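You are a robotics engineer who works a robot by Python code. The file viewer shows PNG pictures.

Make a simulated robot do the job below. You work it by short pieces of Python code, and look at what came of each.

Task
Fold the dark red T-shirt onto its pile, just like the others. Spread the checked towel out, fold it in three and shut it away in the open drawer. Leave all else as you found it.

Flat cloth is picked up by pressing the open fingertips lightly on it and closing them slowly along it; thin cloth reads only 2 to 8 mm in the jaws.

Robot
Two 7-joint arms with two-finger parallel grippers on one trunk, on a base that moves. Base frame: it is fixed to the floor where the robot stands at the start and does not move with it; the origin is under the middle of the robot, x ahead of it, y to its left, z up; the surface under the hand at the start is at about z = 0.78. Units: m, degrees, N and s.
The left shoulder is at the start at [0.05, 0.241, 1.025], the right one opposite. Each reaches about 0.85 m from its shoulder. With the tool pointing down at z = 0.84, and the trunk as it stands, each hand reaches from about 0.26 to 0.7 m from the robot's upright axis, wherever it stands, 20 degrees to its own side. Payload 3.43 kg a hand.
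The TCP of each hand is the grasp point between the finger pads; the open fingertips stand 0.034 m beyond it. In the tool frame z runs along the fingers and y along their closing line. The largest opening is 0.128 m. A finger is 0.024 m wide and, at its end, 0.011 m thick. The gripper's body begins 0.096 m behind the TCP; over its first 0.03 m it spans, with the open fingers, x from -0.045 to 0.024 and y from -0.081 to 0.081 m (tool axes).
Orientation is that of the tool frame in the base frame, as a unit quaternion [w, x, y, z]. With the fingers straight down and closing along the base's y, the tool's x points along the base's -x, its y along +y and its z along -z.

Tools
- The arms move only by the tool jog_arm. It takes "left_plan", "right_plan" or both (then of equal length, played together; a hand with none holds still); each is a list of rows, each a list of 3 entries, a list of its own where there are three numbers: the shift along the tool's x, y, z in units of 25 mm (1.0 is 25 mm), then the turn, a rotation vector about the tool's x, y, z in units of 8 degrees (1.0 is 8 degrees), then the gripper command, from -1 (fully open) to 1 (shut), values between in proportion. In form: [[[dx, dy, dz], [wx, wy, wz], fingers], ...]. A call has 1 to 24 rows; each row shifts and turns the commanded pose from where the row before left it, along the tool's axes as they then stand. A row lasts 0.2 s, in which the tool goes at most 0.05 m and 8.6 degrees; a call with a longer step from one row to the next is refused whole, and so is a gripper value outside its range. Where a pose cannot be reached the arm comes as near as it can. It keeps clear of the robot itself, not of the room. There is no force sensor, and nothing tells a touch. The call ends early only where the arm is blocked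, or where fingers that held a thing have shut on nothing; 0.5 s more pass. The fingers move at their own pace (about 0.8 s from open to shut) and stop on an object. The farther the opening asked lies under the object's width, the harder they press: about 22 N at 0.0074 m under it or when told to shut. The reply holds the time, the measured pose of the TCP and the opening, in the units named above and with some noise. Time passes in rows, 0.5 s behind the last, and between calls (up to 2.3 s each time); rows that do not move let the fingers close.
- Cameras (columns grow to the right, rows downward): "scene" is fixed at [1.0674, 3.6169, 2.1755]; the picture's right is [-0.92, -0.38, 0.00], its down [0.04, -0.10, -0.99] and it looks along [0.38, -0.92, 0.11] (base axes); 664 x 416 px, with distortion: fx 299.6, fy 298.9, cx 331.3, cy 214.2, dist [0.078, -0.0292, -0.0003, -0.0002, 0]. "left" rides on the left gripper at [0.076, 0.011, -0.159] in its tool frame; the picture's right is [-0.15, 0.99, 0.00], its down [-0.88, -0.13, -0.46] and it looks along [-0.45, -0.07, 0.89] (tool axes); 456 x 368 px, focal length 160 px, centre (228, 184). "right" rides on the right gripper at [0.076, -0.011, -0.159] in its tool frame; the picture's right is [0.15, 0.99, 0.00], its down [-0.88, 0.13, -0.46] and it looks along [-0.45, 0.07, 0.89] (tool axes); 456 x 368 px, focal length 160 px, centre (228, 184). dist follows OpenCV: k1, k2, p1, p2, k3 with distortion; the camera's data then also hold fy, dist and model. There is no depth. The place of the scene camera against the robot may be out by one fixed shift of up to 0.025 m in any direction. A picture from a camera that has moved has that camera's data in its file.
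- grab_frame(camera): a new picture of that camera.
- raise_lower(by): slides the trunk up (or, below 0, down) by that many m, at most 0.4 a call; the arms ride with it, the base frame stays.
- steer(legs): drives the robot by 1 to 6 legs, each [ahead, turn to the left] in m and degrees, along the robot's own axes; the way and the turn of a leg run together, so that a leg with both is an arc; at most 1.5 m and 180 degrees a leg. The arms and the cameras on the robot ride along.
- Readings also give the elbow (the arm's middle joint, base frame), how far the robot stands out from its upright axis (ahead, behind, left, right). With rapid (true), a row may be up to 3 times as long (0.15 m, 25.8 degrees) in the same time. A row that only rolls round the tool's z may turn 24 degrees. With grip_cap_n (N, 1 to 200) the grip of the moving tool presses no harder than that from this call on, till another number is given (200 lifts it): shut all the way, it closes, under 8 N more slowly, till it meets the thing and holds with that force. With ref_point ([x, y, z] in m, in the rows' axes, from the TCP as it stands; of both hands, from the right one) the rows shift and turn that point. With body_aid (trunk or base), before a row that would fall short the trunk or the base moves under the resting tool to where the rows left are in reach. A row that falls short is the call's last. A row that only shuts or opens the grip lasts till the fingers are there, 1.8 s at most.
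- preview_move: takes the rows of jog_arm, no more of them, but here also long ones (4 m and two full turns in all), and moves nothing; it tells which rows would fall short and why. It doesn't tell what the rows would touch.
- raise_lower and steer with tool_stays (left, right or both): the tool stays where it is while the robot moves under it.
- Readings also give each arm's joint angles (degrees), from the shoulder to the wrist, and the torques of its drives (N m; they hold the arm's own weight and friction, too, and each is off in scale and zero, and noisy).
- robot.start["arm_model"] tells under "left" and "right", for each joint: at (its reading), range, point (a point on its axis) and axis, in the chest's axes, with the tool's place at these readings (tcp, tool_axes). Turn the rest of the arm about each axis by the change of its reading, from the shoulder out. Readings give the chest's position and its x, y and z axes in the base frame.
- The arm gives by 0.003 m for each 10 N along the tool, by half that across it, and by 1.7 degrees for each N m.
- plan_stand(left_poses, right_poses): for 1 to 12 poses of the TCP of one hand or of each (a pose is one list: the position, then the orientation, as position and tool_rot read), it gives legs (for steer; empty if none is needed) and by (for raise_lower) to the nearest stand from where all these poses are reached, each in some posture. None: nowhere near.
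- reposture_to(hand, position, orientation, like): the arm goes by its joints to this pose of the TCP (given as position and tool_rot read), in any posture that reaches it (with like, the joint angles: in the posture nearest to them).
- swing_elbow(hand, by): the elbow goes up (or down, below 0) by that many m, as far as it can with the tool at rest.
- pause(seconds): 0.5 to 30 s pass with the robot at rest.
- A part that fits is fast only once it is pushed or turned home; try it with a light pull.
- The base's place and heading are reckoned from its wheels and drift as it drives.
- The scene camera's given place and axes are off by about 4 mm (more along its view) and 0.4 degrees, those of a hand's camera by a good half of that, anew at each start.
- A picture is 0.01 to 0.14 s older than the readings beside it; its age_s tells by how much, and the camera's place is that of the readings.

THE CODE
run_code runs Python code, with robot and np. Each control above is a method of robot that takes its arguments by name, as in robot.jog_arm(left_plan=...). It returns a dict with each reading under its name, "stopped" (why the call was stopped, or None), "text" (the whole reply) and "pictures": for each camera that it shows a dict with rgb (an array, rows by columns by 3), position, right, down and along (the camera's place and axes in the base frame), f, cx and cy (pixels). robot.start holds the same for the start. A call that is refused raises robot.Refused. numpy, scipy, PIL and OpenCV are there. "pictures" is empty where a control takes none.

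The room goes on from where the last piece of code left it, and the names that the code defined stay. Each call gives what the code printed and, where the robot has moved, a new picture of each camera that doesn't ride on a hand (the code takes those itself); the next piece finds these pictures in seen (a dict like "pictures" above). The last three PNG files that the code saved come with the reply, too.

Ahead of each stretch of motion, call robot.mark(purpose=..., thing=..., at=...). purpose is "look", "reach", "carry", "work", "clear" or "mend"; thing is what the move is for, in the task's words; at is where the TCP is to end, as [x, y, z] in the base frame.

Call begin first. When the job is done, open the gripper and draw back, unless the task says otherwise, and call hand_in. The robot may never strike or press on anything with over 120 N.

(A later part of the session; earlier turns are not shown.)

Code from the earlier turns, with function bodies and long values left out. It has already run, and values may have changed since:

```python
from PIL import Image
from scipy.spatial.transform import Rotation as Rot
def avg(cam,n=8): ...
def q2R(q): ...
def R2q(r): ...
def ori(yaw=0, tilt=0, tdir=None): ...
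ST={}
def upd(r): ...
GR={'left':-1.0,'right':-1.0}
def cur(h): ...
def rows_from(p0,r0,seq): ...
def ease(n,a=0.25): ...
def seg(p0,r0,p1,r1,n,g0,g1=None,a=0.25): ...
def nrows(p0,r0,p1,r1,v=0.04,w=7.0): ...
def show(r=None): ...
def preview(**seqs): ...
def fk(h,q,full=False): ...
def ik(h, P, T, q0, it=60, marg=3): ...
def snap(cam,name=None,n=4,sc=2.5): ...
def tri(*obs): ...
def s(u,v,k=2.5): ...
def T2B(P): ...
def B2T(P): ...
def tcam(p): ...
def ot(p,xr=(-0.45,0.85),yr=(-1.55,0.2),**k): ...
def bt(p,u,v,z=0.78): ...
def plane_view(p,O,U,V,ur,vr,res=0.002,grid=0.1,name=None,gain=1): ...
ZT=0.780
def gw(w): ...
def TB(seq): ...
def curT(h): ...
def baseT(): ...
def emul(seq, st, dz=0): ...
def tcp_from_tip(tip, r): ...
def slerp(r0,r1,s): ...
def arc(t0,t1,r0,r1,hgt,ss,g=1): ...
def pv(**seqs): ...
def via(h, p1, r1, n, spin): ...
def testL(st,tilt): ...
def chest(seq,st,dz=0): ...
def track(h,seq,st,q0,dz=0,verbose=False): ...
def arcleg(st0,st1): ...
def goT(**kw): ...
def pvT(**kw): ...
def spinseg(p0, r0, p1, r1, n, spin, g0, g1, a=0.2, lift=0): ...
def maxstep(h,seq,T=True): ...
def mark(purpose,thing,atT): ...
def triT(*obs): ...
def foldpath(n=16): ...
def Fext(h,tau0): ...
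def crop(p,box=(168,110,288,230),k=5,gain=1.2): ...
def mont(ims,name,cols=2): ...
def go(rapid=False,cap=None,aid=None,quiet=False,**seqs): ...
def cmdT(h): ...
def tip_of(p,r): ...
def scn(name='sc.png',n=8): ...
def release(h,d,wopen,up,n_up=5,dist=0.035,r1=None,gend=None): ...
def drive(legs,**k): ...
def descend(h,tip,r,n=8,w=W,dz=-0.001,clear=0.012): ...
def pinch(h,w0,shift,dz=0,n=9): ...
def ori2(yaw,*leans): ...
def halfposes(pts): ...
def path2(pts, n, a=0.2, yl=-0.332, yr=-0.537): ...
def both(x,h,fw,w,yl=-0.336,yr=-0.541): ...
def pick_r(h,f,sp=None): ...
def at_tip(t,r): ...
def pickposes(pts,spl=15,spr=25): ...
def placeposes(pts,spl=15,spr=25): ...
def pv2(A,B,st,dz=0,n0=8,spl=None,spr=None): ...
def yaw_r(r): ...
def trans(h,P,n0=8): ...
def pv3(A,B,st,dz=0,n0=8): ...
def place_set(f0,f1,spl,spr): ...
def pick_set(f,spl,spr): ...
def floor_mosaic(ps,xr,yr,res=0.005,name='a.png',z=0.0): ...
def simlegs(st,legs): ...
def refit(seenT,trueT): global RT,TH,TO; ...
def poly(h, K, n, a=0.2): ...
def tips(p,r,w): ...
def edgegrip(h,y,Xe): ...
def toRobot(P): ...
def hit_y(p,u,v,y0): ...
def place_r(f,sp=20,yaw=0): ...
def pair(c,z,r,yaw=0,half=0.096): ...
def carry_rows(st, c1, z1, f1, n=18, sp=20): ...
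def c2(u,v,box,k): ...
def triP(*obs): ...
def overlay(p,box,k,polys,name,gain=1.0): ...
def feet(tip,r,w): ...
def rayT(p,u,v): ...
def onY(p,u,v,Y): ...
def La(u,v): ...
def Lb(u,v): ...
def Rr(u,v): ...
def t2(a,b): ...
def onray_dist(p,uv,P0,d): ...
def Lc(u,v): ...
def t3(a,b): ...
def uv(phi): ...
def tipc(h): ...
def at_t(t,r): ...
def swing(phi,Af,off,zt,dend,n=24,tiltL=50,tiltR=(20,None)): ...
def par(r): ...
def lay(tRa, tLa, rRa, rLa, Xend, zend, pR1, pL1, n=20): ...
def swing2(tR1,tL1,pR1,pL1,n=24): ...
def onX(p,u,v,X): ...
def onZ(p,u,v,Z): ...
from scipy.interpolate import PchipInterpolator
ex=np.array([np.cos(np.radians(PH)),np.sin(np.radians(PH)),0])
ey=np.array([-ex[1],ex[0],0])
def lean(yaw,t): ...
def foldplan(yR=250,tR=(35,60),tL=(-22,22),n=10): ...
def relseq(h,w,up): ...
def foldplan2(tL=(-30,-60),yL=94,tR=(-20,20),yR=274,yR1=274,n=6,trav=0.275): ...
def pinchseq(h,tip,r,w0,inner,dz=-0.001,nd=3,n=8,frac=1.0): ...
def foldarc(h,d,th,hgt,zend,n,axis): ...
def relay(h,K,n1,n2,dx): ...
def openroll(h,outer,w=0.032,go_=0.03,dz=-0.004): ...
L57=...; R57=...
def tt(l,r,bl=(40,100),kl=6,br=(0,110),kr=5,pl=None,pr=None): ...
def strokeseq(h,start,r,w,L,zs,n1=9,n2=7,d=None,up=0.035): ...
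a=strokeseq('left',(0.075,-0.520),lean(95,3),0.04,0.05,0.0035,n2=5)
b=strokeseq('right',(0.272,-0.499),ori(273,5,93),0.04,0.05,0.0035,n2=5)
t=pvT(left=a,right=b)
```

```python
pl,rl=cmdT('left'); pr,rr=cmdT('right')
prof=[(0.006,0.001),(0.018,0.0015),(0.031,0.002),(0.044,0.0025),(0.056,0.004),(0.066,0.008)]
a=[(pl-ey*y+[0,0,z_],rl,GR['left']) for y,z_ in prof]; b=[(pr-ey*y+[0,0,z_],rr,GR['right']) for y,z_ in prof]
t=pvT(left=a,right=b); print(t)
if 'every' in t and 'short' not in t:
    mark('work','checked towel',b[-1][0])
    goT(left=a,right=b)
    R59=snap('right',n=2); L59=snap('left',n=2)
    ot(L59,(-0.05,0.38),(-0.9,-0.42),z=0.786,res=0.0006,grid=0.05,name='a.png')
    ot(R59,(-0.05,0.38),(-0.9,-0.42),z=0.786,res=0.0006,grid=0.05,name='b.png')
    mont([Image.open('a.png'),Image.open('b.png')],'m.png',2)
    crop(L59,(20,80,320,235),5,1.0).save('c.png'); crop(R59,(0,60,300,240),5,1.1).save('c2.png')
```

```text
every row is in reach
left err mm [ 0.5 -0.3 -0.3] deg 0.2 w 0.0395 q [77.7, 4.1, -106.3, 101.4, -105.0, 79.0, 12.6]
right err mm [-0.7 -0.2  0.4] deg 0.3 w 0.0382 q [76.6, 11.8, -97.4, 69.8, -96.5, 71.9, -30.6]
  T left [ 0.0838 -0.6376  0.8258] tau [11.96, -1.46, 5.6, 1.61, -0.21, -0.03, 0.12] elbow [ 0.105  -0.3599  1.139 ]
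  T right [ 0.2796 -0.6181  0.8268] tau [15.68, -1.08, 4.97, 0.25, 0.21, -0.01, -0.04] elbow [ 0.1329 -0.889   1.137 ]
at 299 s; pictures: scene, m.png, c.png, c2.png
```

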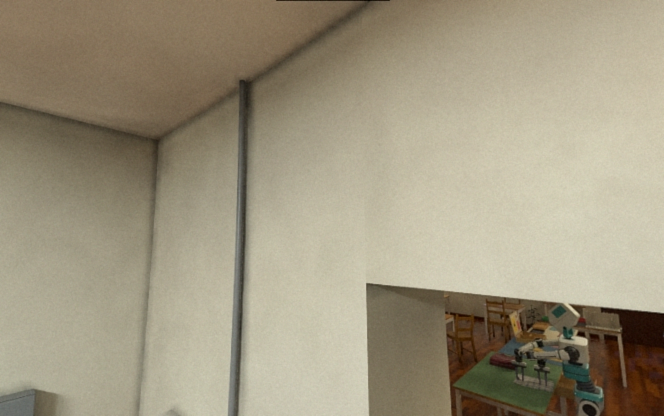

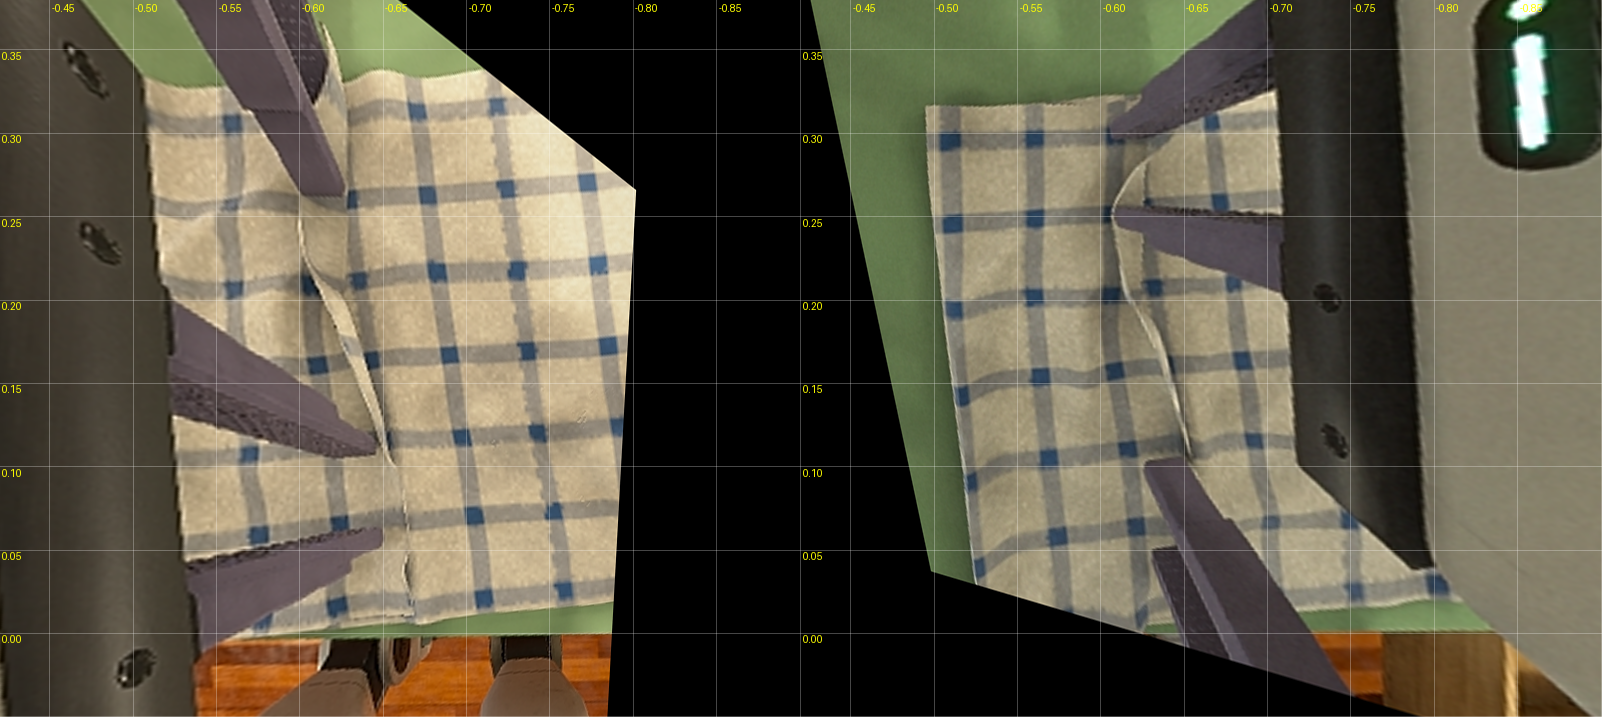

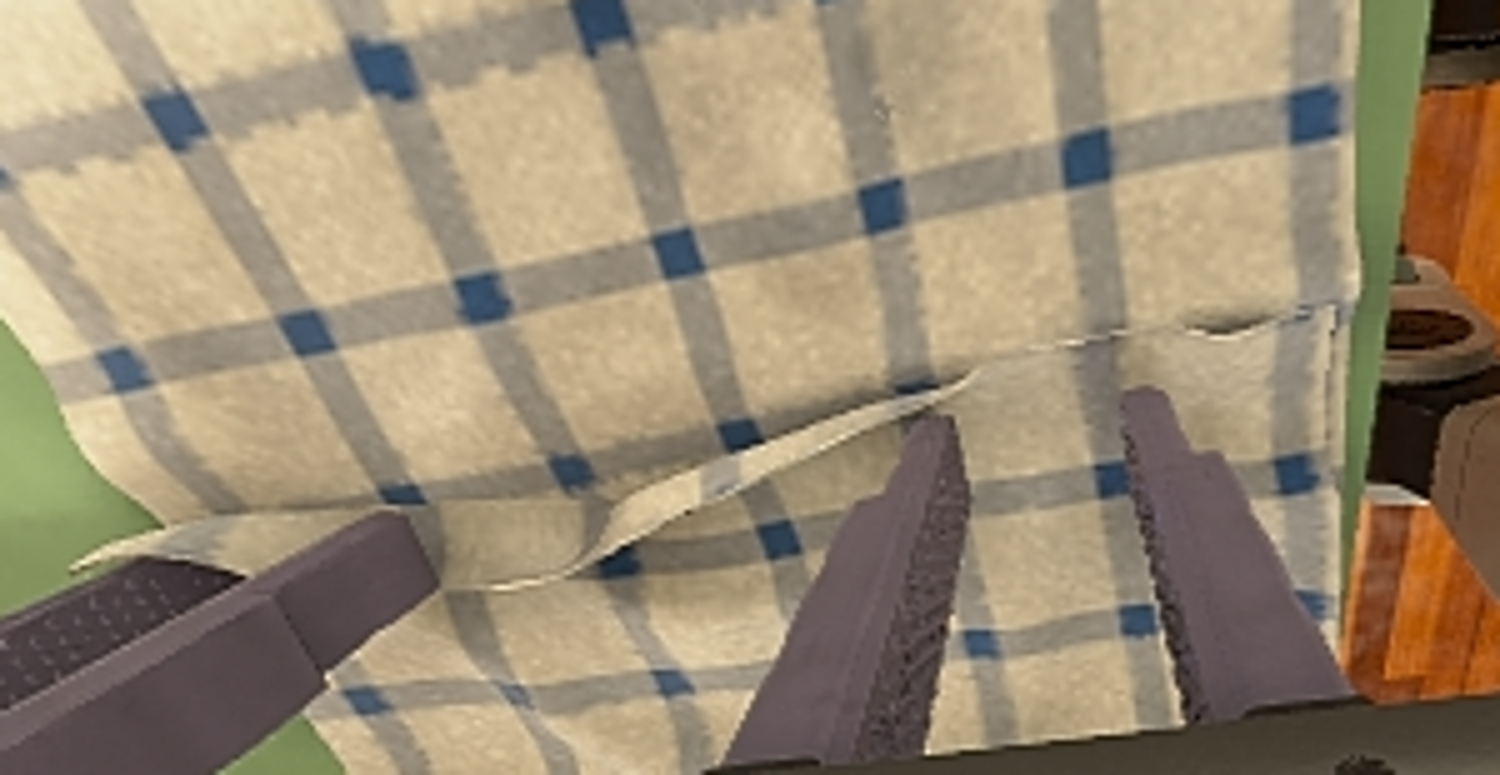

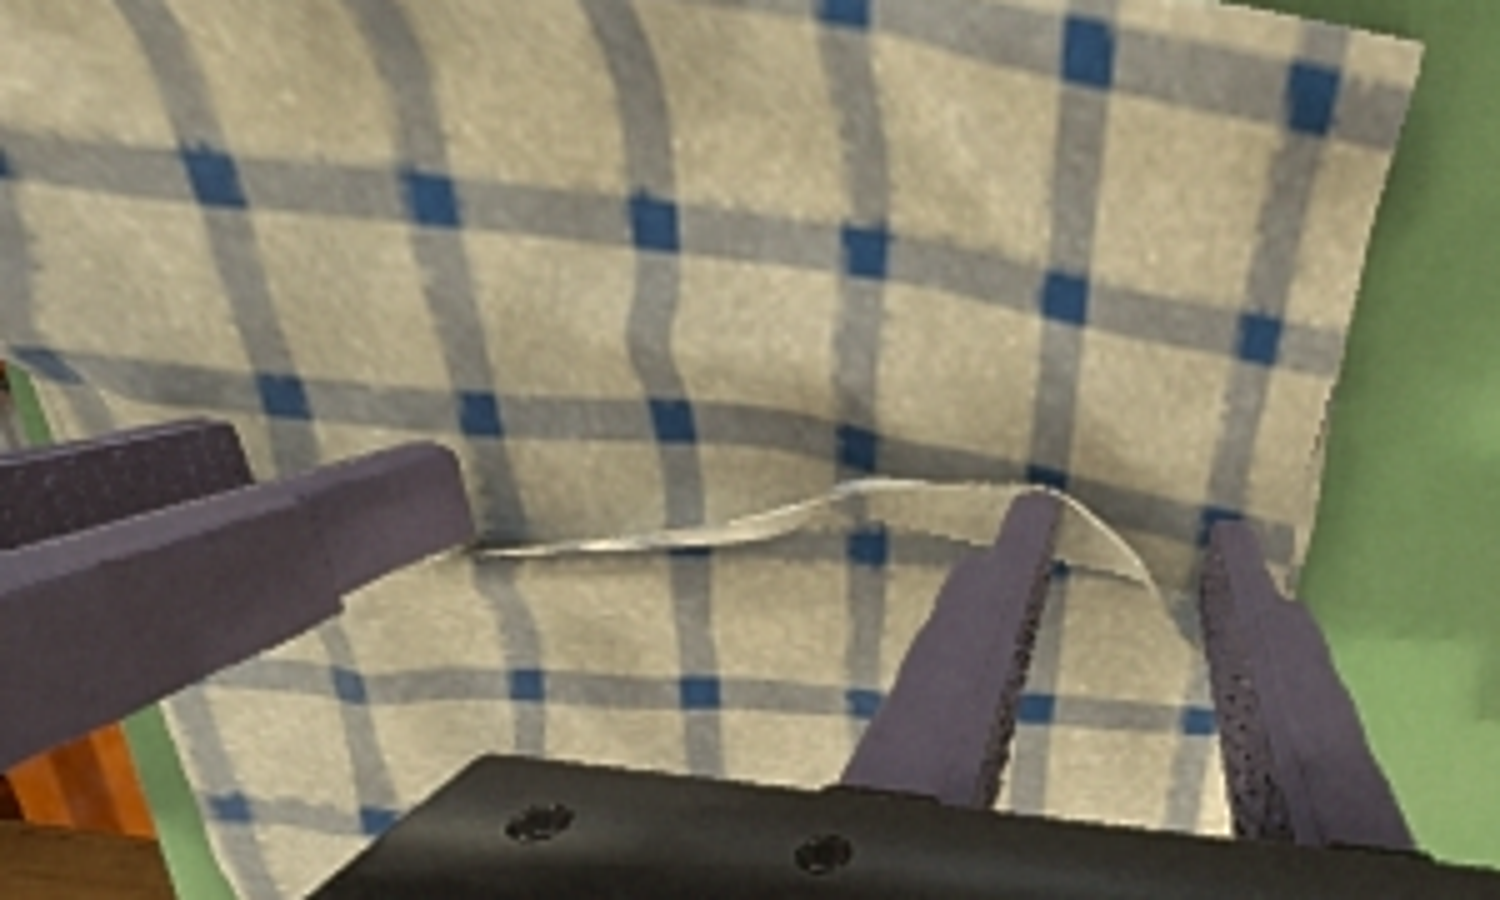

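```python
pA=np.array([0.040,-0.832,ZT]); pC=np.array([0.304,-0.789,ZT])
rA_=lean(96,-30); rC_=lean(275,-25)
def pth(h,P,r1,n,w1,s0=0.15):
    p0,r0=cmdT(h); P=np.array([tip_of(p0,r0)]+list(P)); dd=np.r_[0,np.cumsum(np.linalg.norm(np.diff(P,axis=0),axis=1))]; f=PchipInterpolator(dd/dd[-1],P); out=[]
    for s_ in ease(n,0.25):
        k=np.clip((s_-s0)/(1-s0),0,1); rr=slerp(r0,r1,k); out.append((tcp_from_tip(f(s_),rr),rr,GR[h]+(gw(w1)-GR[h])*k))
    return out
tl=tip_of(*cmdT('left')); tr=tip_of(*cmdT('right')); print(tl,tr)
a=pth('left',[tl-ey*0.03+[0,0,0.001],tl-ey*0.09+[-0.015,0,0.025],pA+[0,0,0.04]],rA_,10,0.03)
b=pth('right',[tr-ey*0.025+[0,0,-0.001],tr-ey*0.048+[0,0,0.001],tr-ey*0.10+[0.005,0,0.028],pC+[0,0,0.04]],rC_,10,0.03,s0=0.25)
print(pvT(left=a,right=b),maxstep('left',a),maxstep('right',b))
ss=np.linspace(0,1,7)
for rC1 in[lean(275,20),lean(275,12),ori(275,22,-50),ori(275,28,-55)]:
    GL=arc(pA,pA+ey*0.26+[0.012,0,0.016],rA_,lean(96,-62),0.09,ss); GR_=arc(pC,pC+ey*0.235+[-0.012,0,0.016],rC_,rC1,0.09,ss)
    print(np.round(par(rC1)),pvT(left=a+GL,right=b+GR_)[:200])
```

```text
[ 0.0831 -0.6357  0.7915] [ 0.2801 -0.6147  0.7915]
every row is in reach (np.float64(0.024643592691881988), np.float64(4.740302711899195)) (np.float64(0.0254343842648847), np.float64(3.2705804279867254))
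[275.  20. -85.] right hand would fall short: row 17 (row 17: the arm would meet the robot's body; short by 0.026 m and 4.0 degrees; no clear posture reaches the last pose from here; it does with the base 0.1 m ahead 
[275.  12. -85.] every row is in reach
[275.  22. -50.] every row is in reach
[275.  28. -55.] right hand would fall short: row 17 (row 17: the arm would meet the robot's body; short by 0.014 m and 2.0 degrees; the last pose is in reach with the trunk moved by -0.1 m; with body_aid the robot lo
at 299 s; pictures: scene
```

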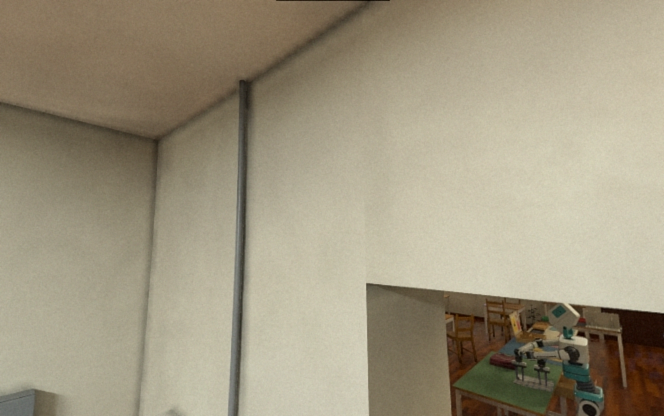

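```python
mark('reach','checked towel',b[-1][0])
goT(left=a,right=b)
R60=snap('right','r60.png',n=3); L60=snap('left','l60.png',n=3)
ot(L60,(-0.05,0.38),(-0.9,-0.42),z=0.786,res=0.0006,grid=0.05,name='a.png')
ot(R60,(-0.05,0.38),(-0.9,-0.42),z=0.786,res=0.0006,grid=0.05,name='b.png')
mont([Image.open('a.png'),Image.open('b.png')],'m.png',2)
Image.open('l60.png').save('l60b.png'); Image.open('r60.png').save('r60b.png')
```

```text
left err mm [ 0.7 -1.3 -1.4] deg 0.3 w 0.0304 q [67.3, -4.1, -101.2, 101.5, -126.7, 58.4, 25.5]
right err mm [ 0.2 -1.2  0.2] deg 0.3 w 0.0313 q [70.8, 45.1, -85.2, 76.0, -77.5, 67.1, -67.6]
  T left [ 0.0394 -0.8161  0.854 ] tau [10.87, -2.89, 5.86, 3.07, -0.26, -0.57, 0.09] elbow [ 0.0881 -0.406   1.088 ]
  T right [ 0.3058 -0.8044  0.8561] tau [14.48, 2.18, 5.26, 1.07, 0.44, -0.3, 0.01] elbow [ 0.0634 -1.0549  1.135 ]
at 301 s; pictures: scene, m.png, l60b.png, r60b.png
```

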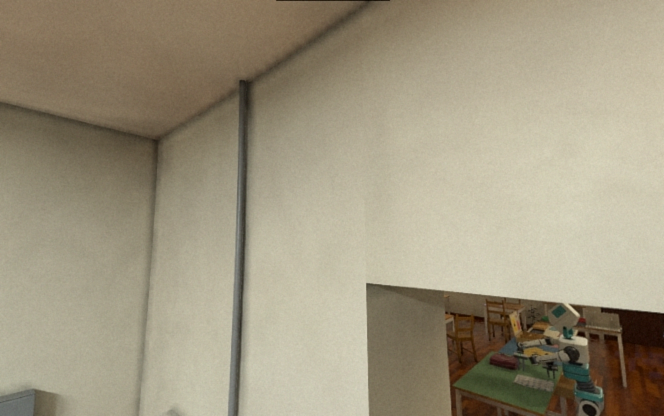

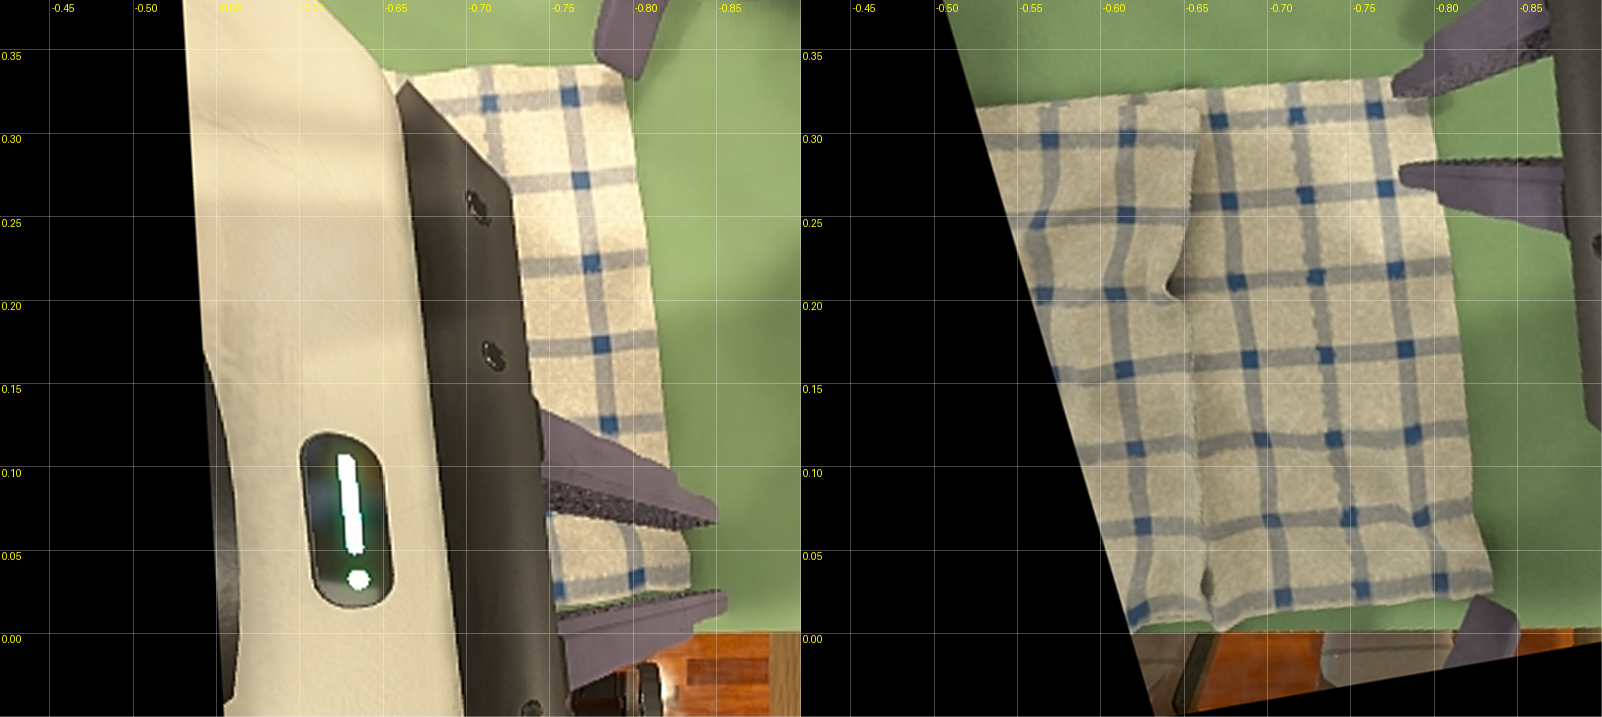

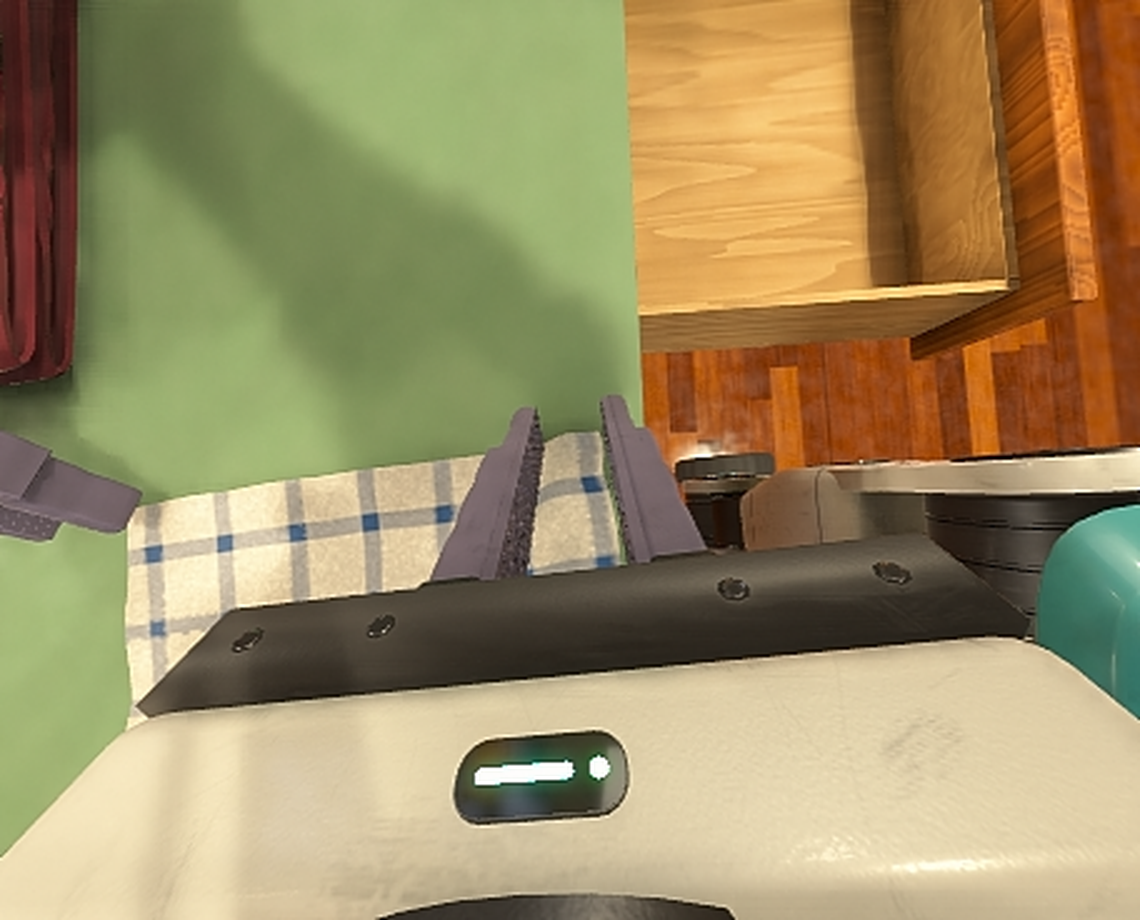

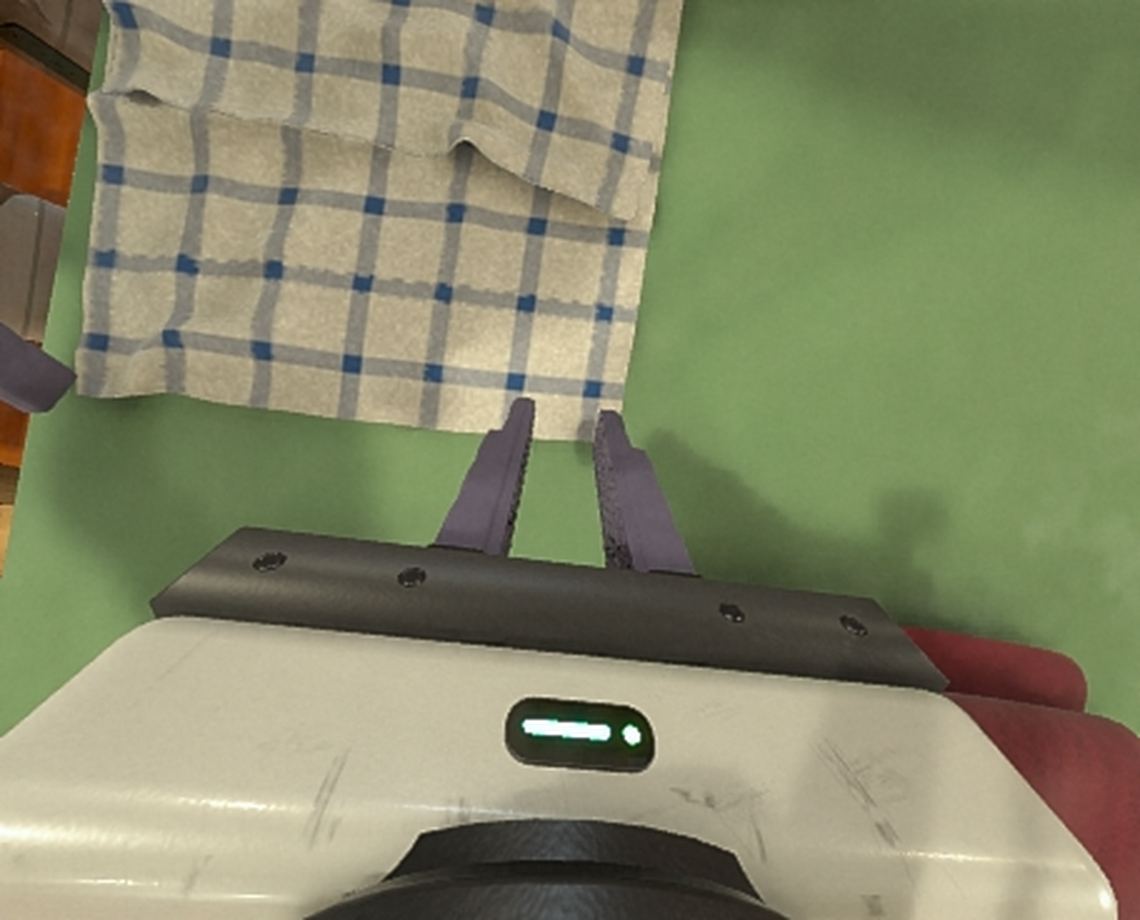

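```python
def contact(tip,r,w):
    M=r.as_matrix(); x=M[:,0]*(-np.sign(M[2,0]) if abs(M[2,0])>1e-3 else 1); c=np.array(tip,float)+0.012*x*[1,1,0]; y=M[:,1]; out=[]
    for sg in(1,-1): out.append([c+y*sg*w/2,c+y*sg*(w/2+0.011)])
    return out
pA=np.array([0.046,-0.829,0.782]); pC=np.array([0.309,-0.776,0.782])
rA_=lean(98,-30); rC_=lean(277,-25)
i1=overlay(L60,(180,140,280,225),9,[(f,'red') for f in contact(pA,rA_,0.03)]+[(f,'yellow') for f in feet(pA,rA_,0.03)],'a.png')
i2=overlay(R60,(180,125,280,210),9,[(f,'red') for f in contact(pC,rC_,0.03)]+[(f,'yellow') for f in feet(pC,rC_,0.03)],'b.png')
i3=overlay(R60,(10,105,110,190),9,[(f,'red') for f in contact(pA,rA_,0.03)],'b.png')
mont([i1,i2,i3],'m.png',2)
```

```text
at 301 s; pictures: a.png, b.png, m.png
```

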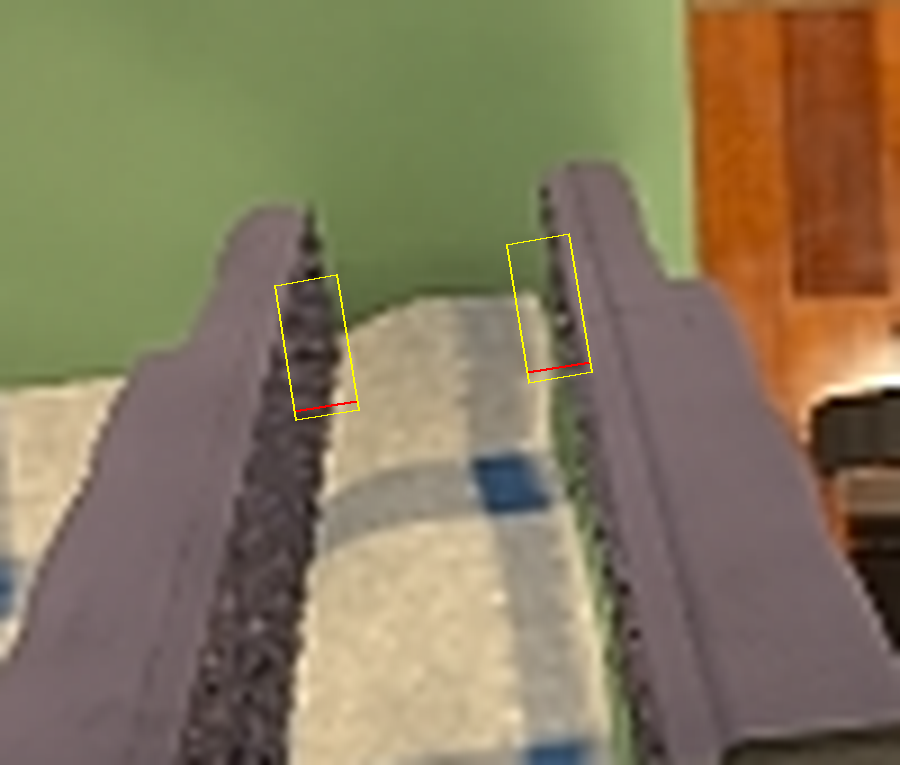

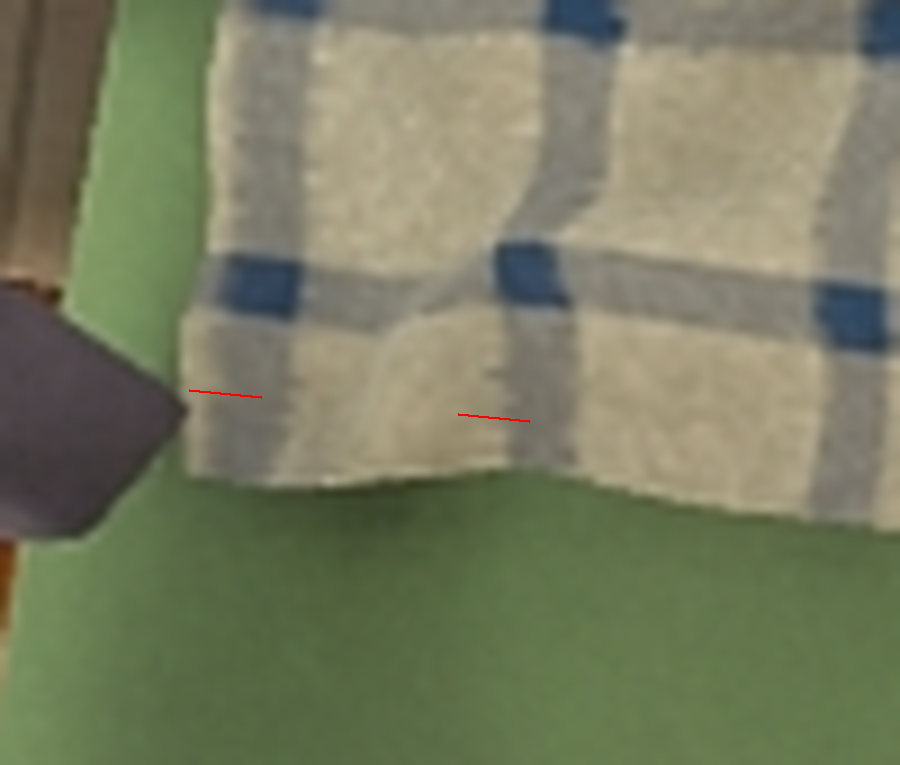

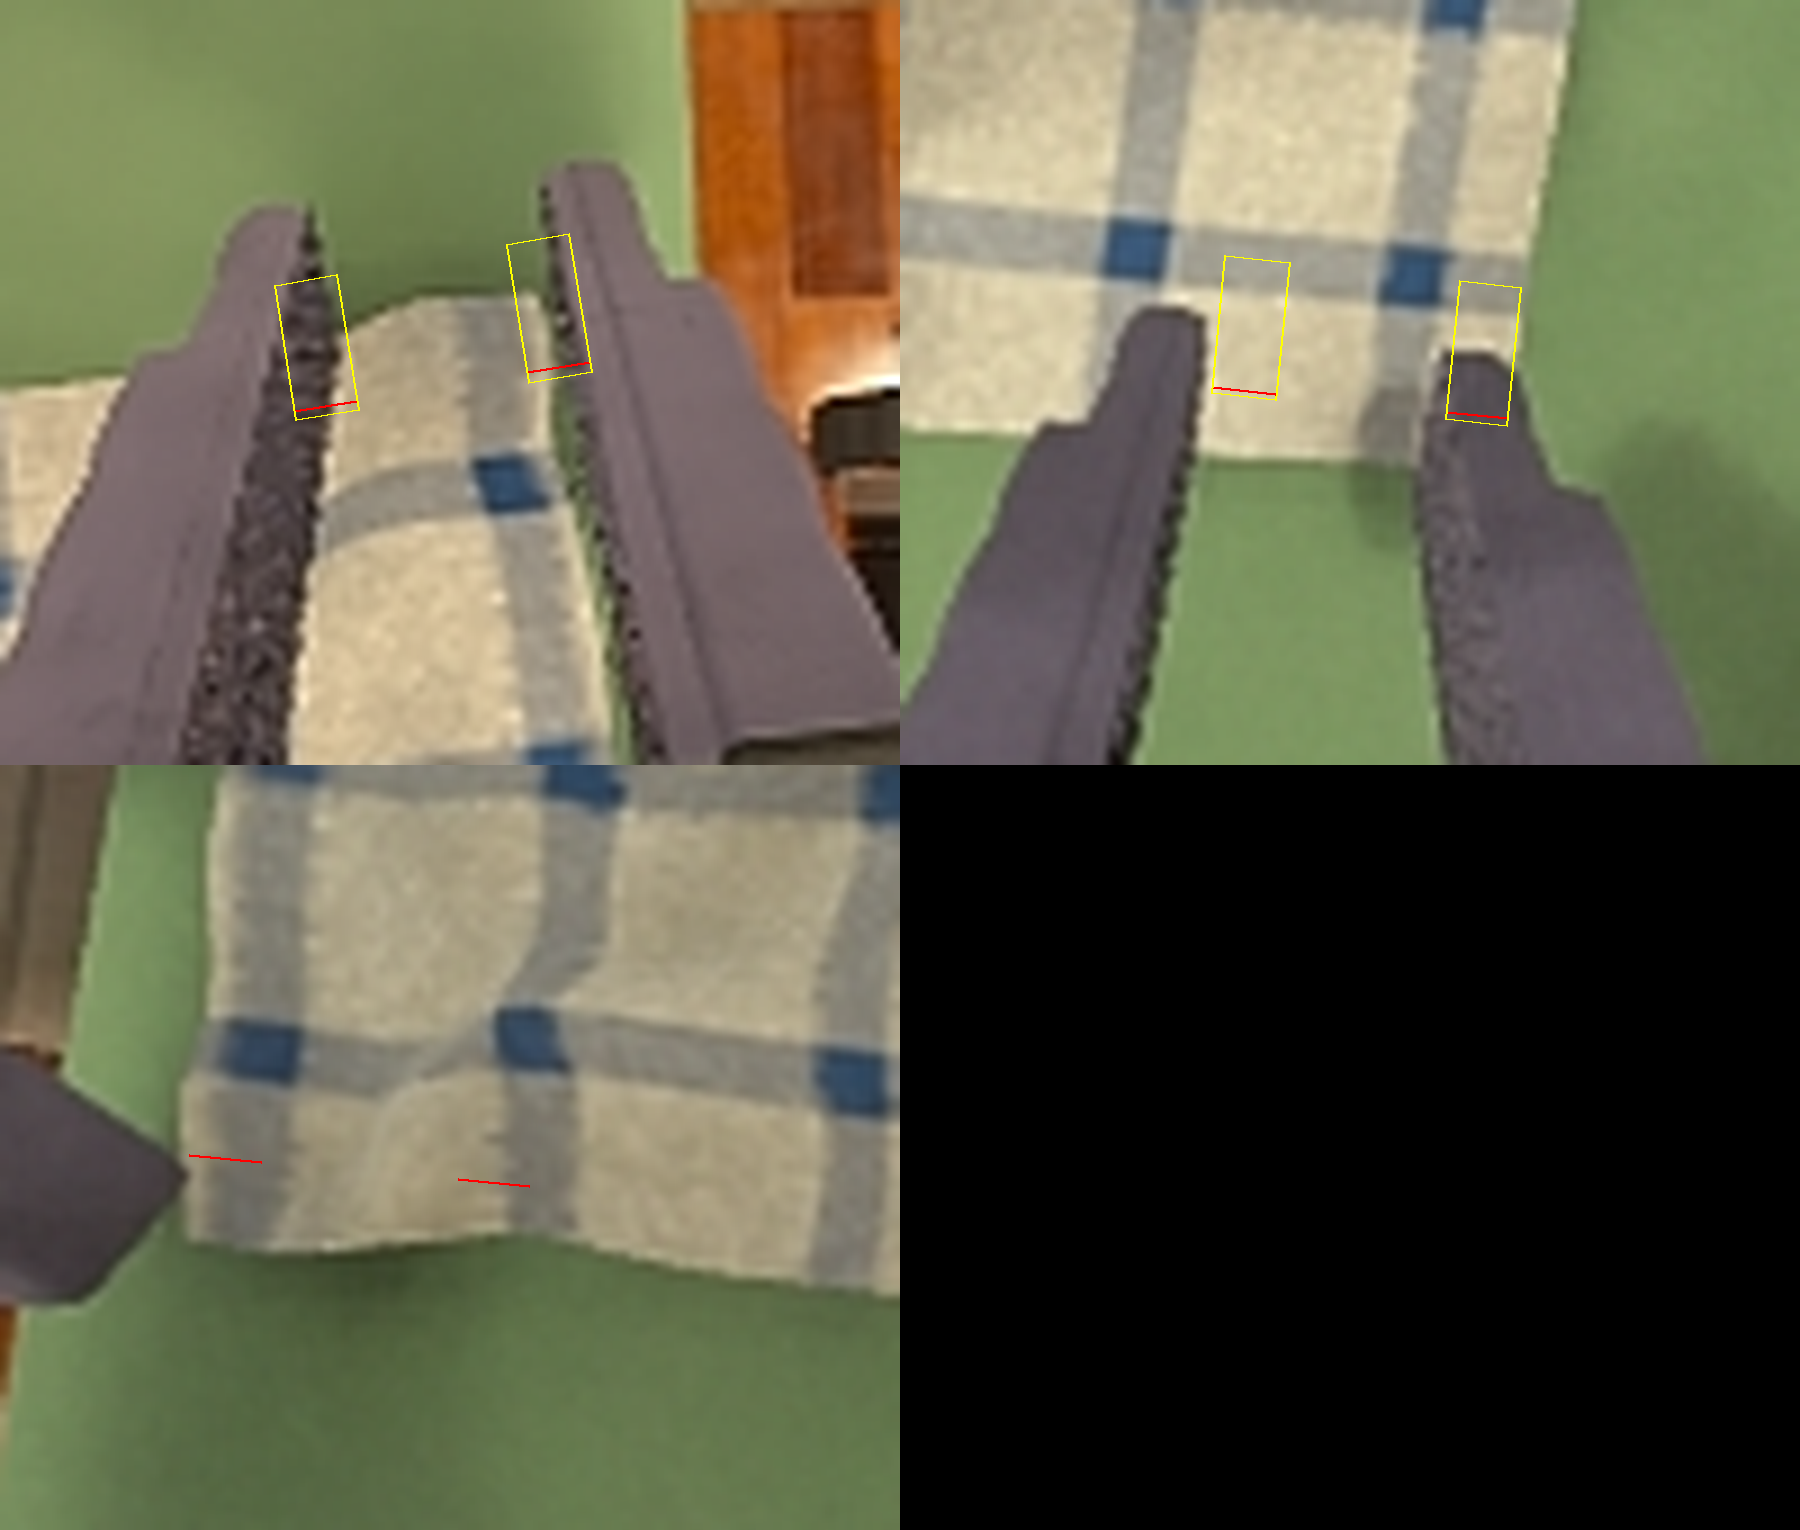

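```python
pA=np.array([0.050,-0.828,ZT]); pC=np.array([0.308,-0.776,ZT])
a=pinchseq('left',pA,rA_,0.03,ex,nd=2,n=6); b=pinchseq('right',pC,rC_,0.03,-ex,nd=2,n=6)
t=pvT(left=a,right=b); print(t,len(a))
tL=np.array(ST['left_joint torques']); tR=np.array(ST['right_joint torques'])
if 'every' in t and 'short' not in t:
    mark('reach','checked towel',b[-1][0])
    goT(left=a,right=b)
    print(Fext('left',tL),tip_of(*curT('left')),Fext('right',tR),tip_of(*curT('right')))
    R61=snap('right',n=2); L61=snap('left',n=2)
    mont([crop(L61,(150,110,300,230),5,1.0),crop(R61,(150,110,300,230),5,1.0),crop(L61,(0,130,150,250),5,1.0),crop(R61,(0,100,150,220),5,1.0)],'m.png',2)
```

```text
every row is in reach 13
left err mm [-0.6 -1.7  2.3] deg 0.3 w 0.0023 q [64.0, -2.9, -103.4, 96.1, -129.0, 53.6, 23.1]
right err mm [ 0.5 -0.3  2.6] deg 0.5 w 0.0025 q [66.8, 42.5, -85.8, 73.5, -78.6, 63.7, -70.8]
  T left [ 0.0595 -0.8113  0.8167] tau [9.37, -1.65, 3.13, 1.06, -0.12, 0.32, 0.04] elbow [ 0.0808 -0.4     1.071 ]
  T right [ 0.2984 -0.7919  0.8175] tau [11.58, 2.15, 3.52, 0.21, 0.01, -0.04, -0.1] elbow [ 0.0658 -1.0435  1.116 ]
[-1.0688  2.1165  8.7018] [ 0.0619 -0.8283  0.7813] [-0.4512 -0.2682  6.1866] [ 0.2967 -0.7774  0.7816]
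at 305 s; pictures: scene, m.png
```

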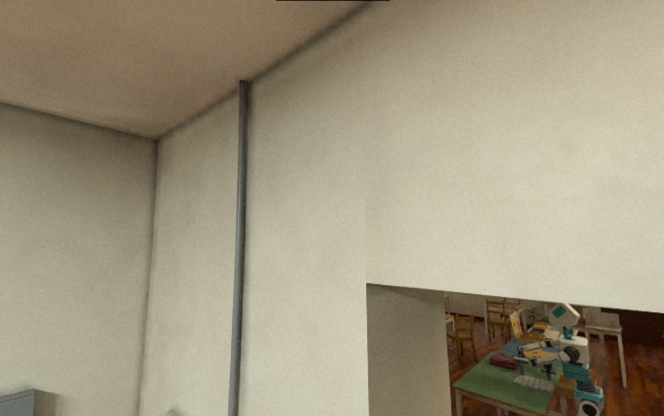

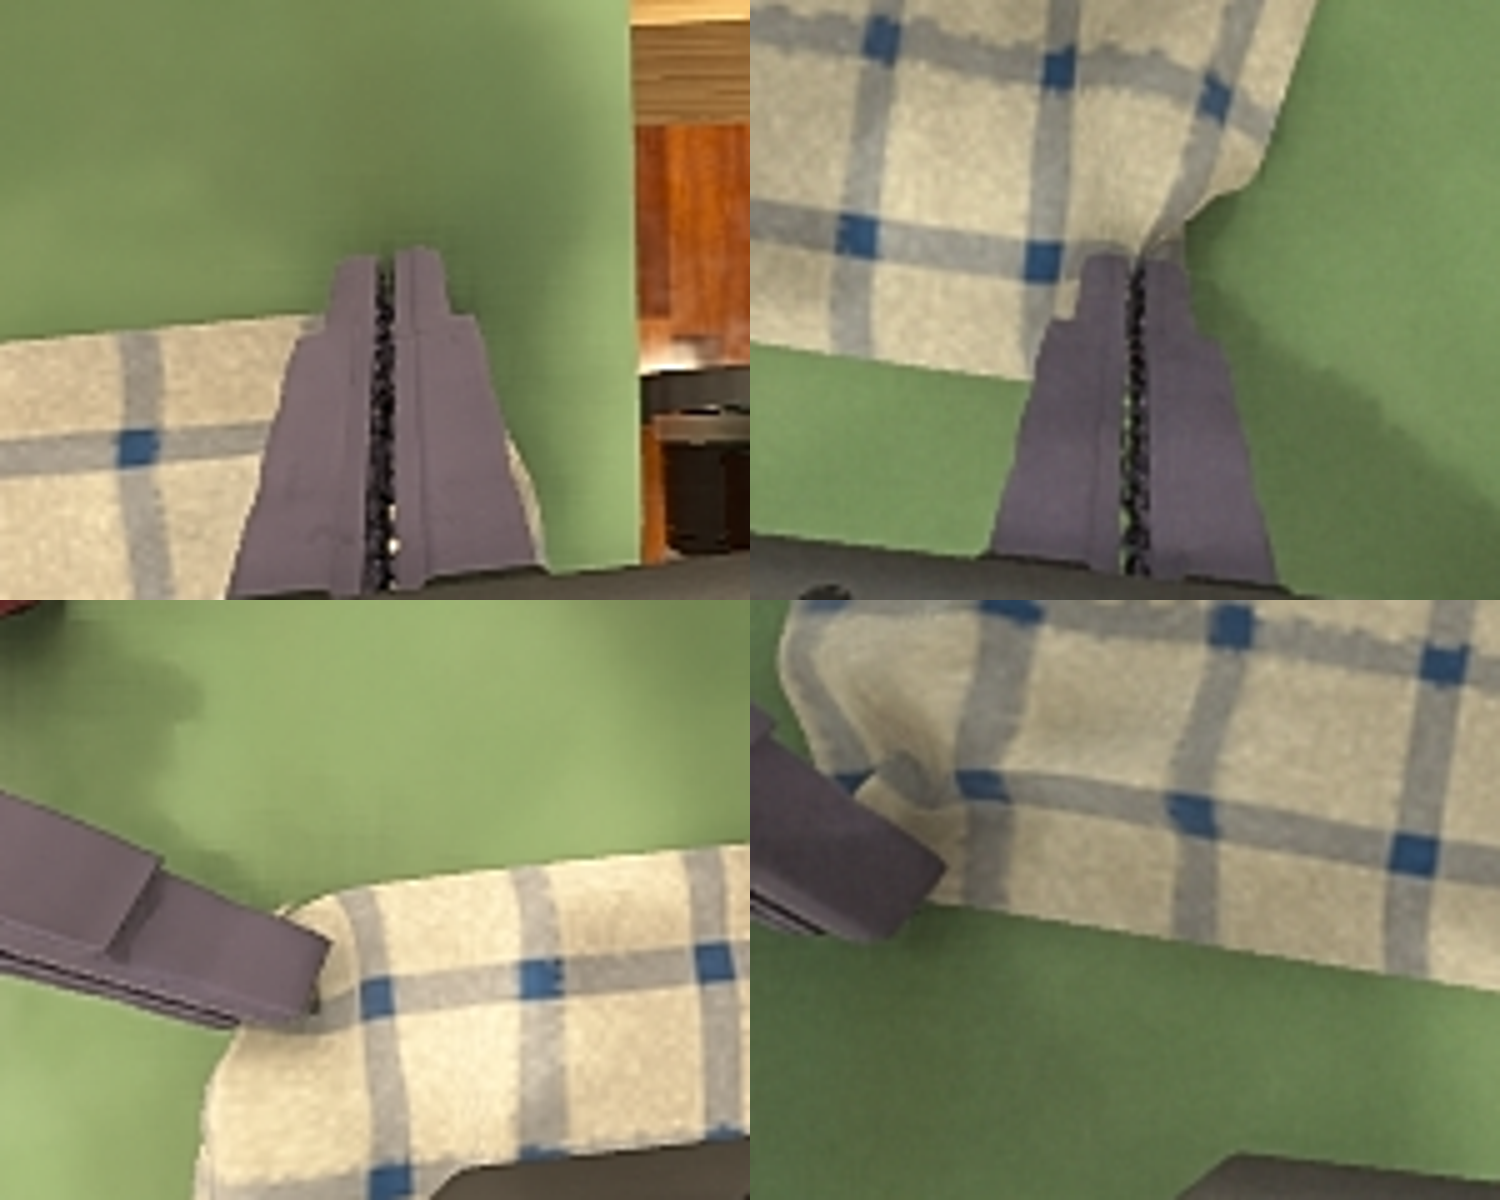

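```python
ax2=-np.array([np.cos(np.radians(7)),np.sin(np.radians(7)),0])
def foldarc2(h,t1,th,hgt,n,axis):
    p0,r0=cmdT(h); t0=tip_of(p0,r0); t0[2]=ZT+0.0015; t1=np.array(t1); out=[]
    for s_ in ease(n,0.25):
        a=np.pi*s_; u=0.6*(1-np.cos(a))/2+0.4*s_; t=t0*(1-u)+t1*u; t[2]+=hgt*np.sin(a)
        r=Rot.from_rotvec(axis*np.radians(th)*s_)*r0; out.append((tcp_from_tip(t,r),r,1))
    return out
for thR in(48,44,40,36):
    a=foldarc2('left',(0.040,-0.626,ZT+0.052),40,0.066,13,ax2); b=foldarc2('right',(0.282,-0.600,ZT+0.048),thR,0.062,13,ax2)
    t=pvT(left=a,right=b); print(thR,np.round(par(a[-1][1])),np.round(par(b[-1][1])),t[:200],maxstep('left',a),maxstep('right',b))
    if 'every' in t and 'short' not in t: break
if 'every' in t and 'short' not in t:
    mark('work','checked towel',b[-1][0])
    goT(left=a,right=b)
    R62=snap('right','r62.png',n=2); L62=snap('left','l62.png',n=2)
    ot(L62,(-0.05,0.38),(-0.9,-0.42),z=0.786,res=0.0006,grid=0.05,name='a.png')
    ot(R62,(-0.05,0.38),(-0.9,-0.42),z=0.786,res=0.0006,grid=0.05,name='b.png')
    mont([Image.open('a.png'),Image.open('b.png')],'m.png',2)
    Image.open('l62.png').save('l62b.png'); Image.open('r62.png').save('r62b.png')
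```

```text
48 [ 98.  70. -82.] [277.  23. -83.] every row is in reach (np.float64(0.028526872194669886), np.float64(3.755207416534659)) (np.float64(0.026825141338797265), np.float64(4.506248899841591))
left err mm [ 1.5 -0.5 -1.2] deg 0.3 w 0.0023 q [59.4, 54.1, -117.4, 119.3, -144.6, -11.3, 6.7]
right err mm [-1.4 -0.6  0.7] deg 0.3 w 0.0025 q [81.1, -16.2, -106.1, 41.4, -98.4, 93.8, -34.0]
  T left [ 0.0374 -0.5943  0.8537] tau [7.59, 1.04, 2.69, 5.55, -0.23, -0.99, 0.17] elbow [-0.0464 -0.1309  1.103 ]
  T right [ 0.2793 -0.5879  0.8647] tau [16.58, -0.42, 2.51, -1.17, -0.64, -0.04, -0.05] elbow [ 0.1134 -0.7412  1.16  ]
at 308 s; pictures: scene, m.png, l62b.png, r62b.png
```

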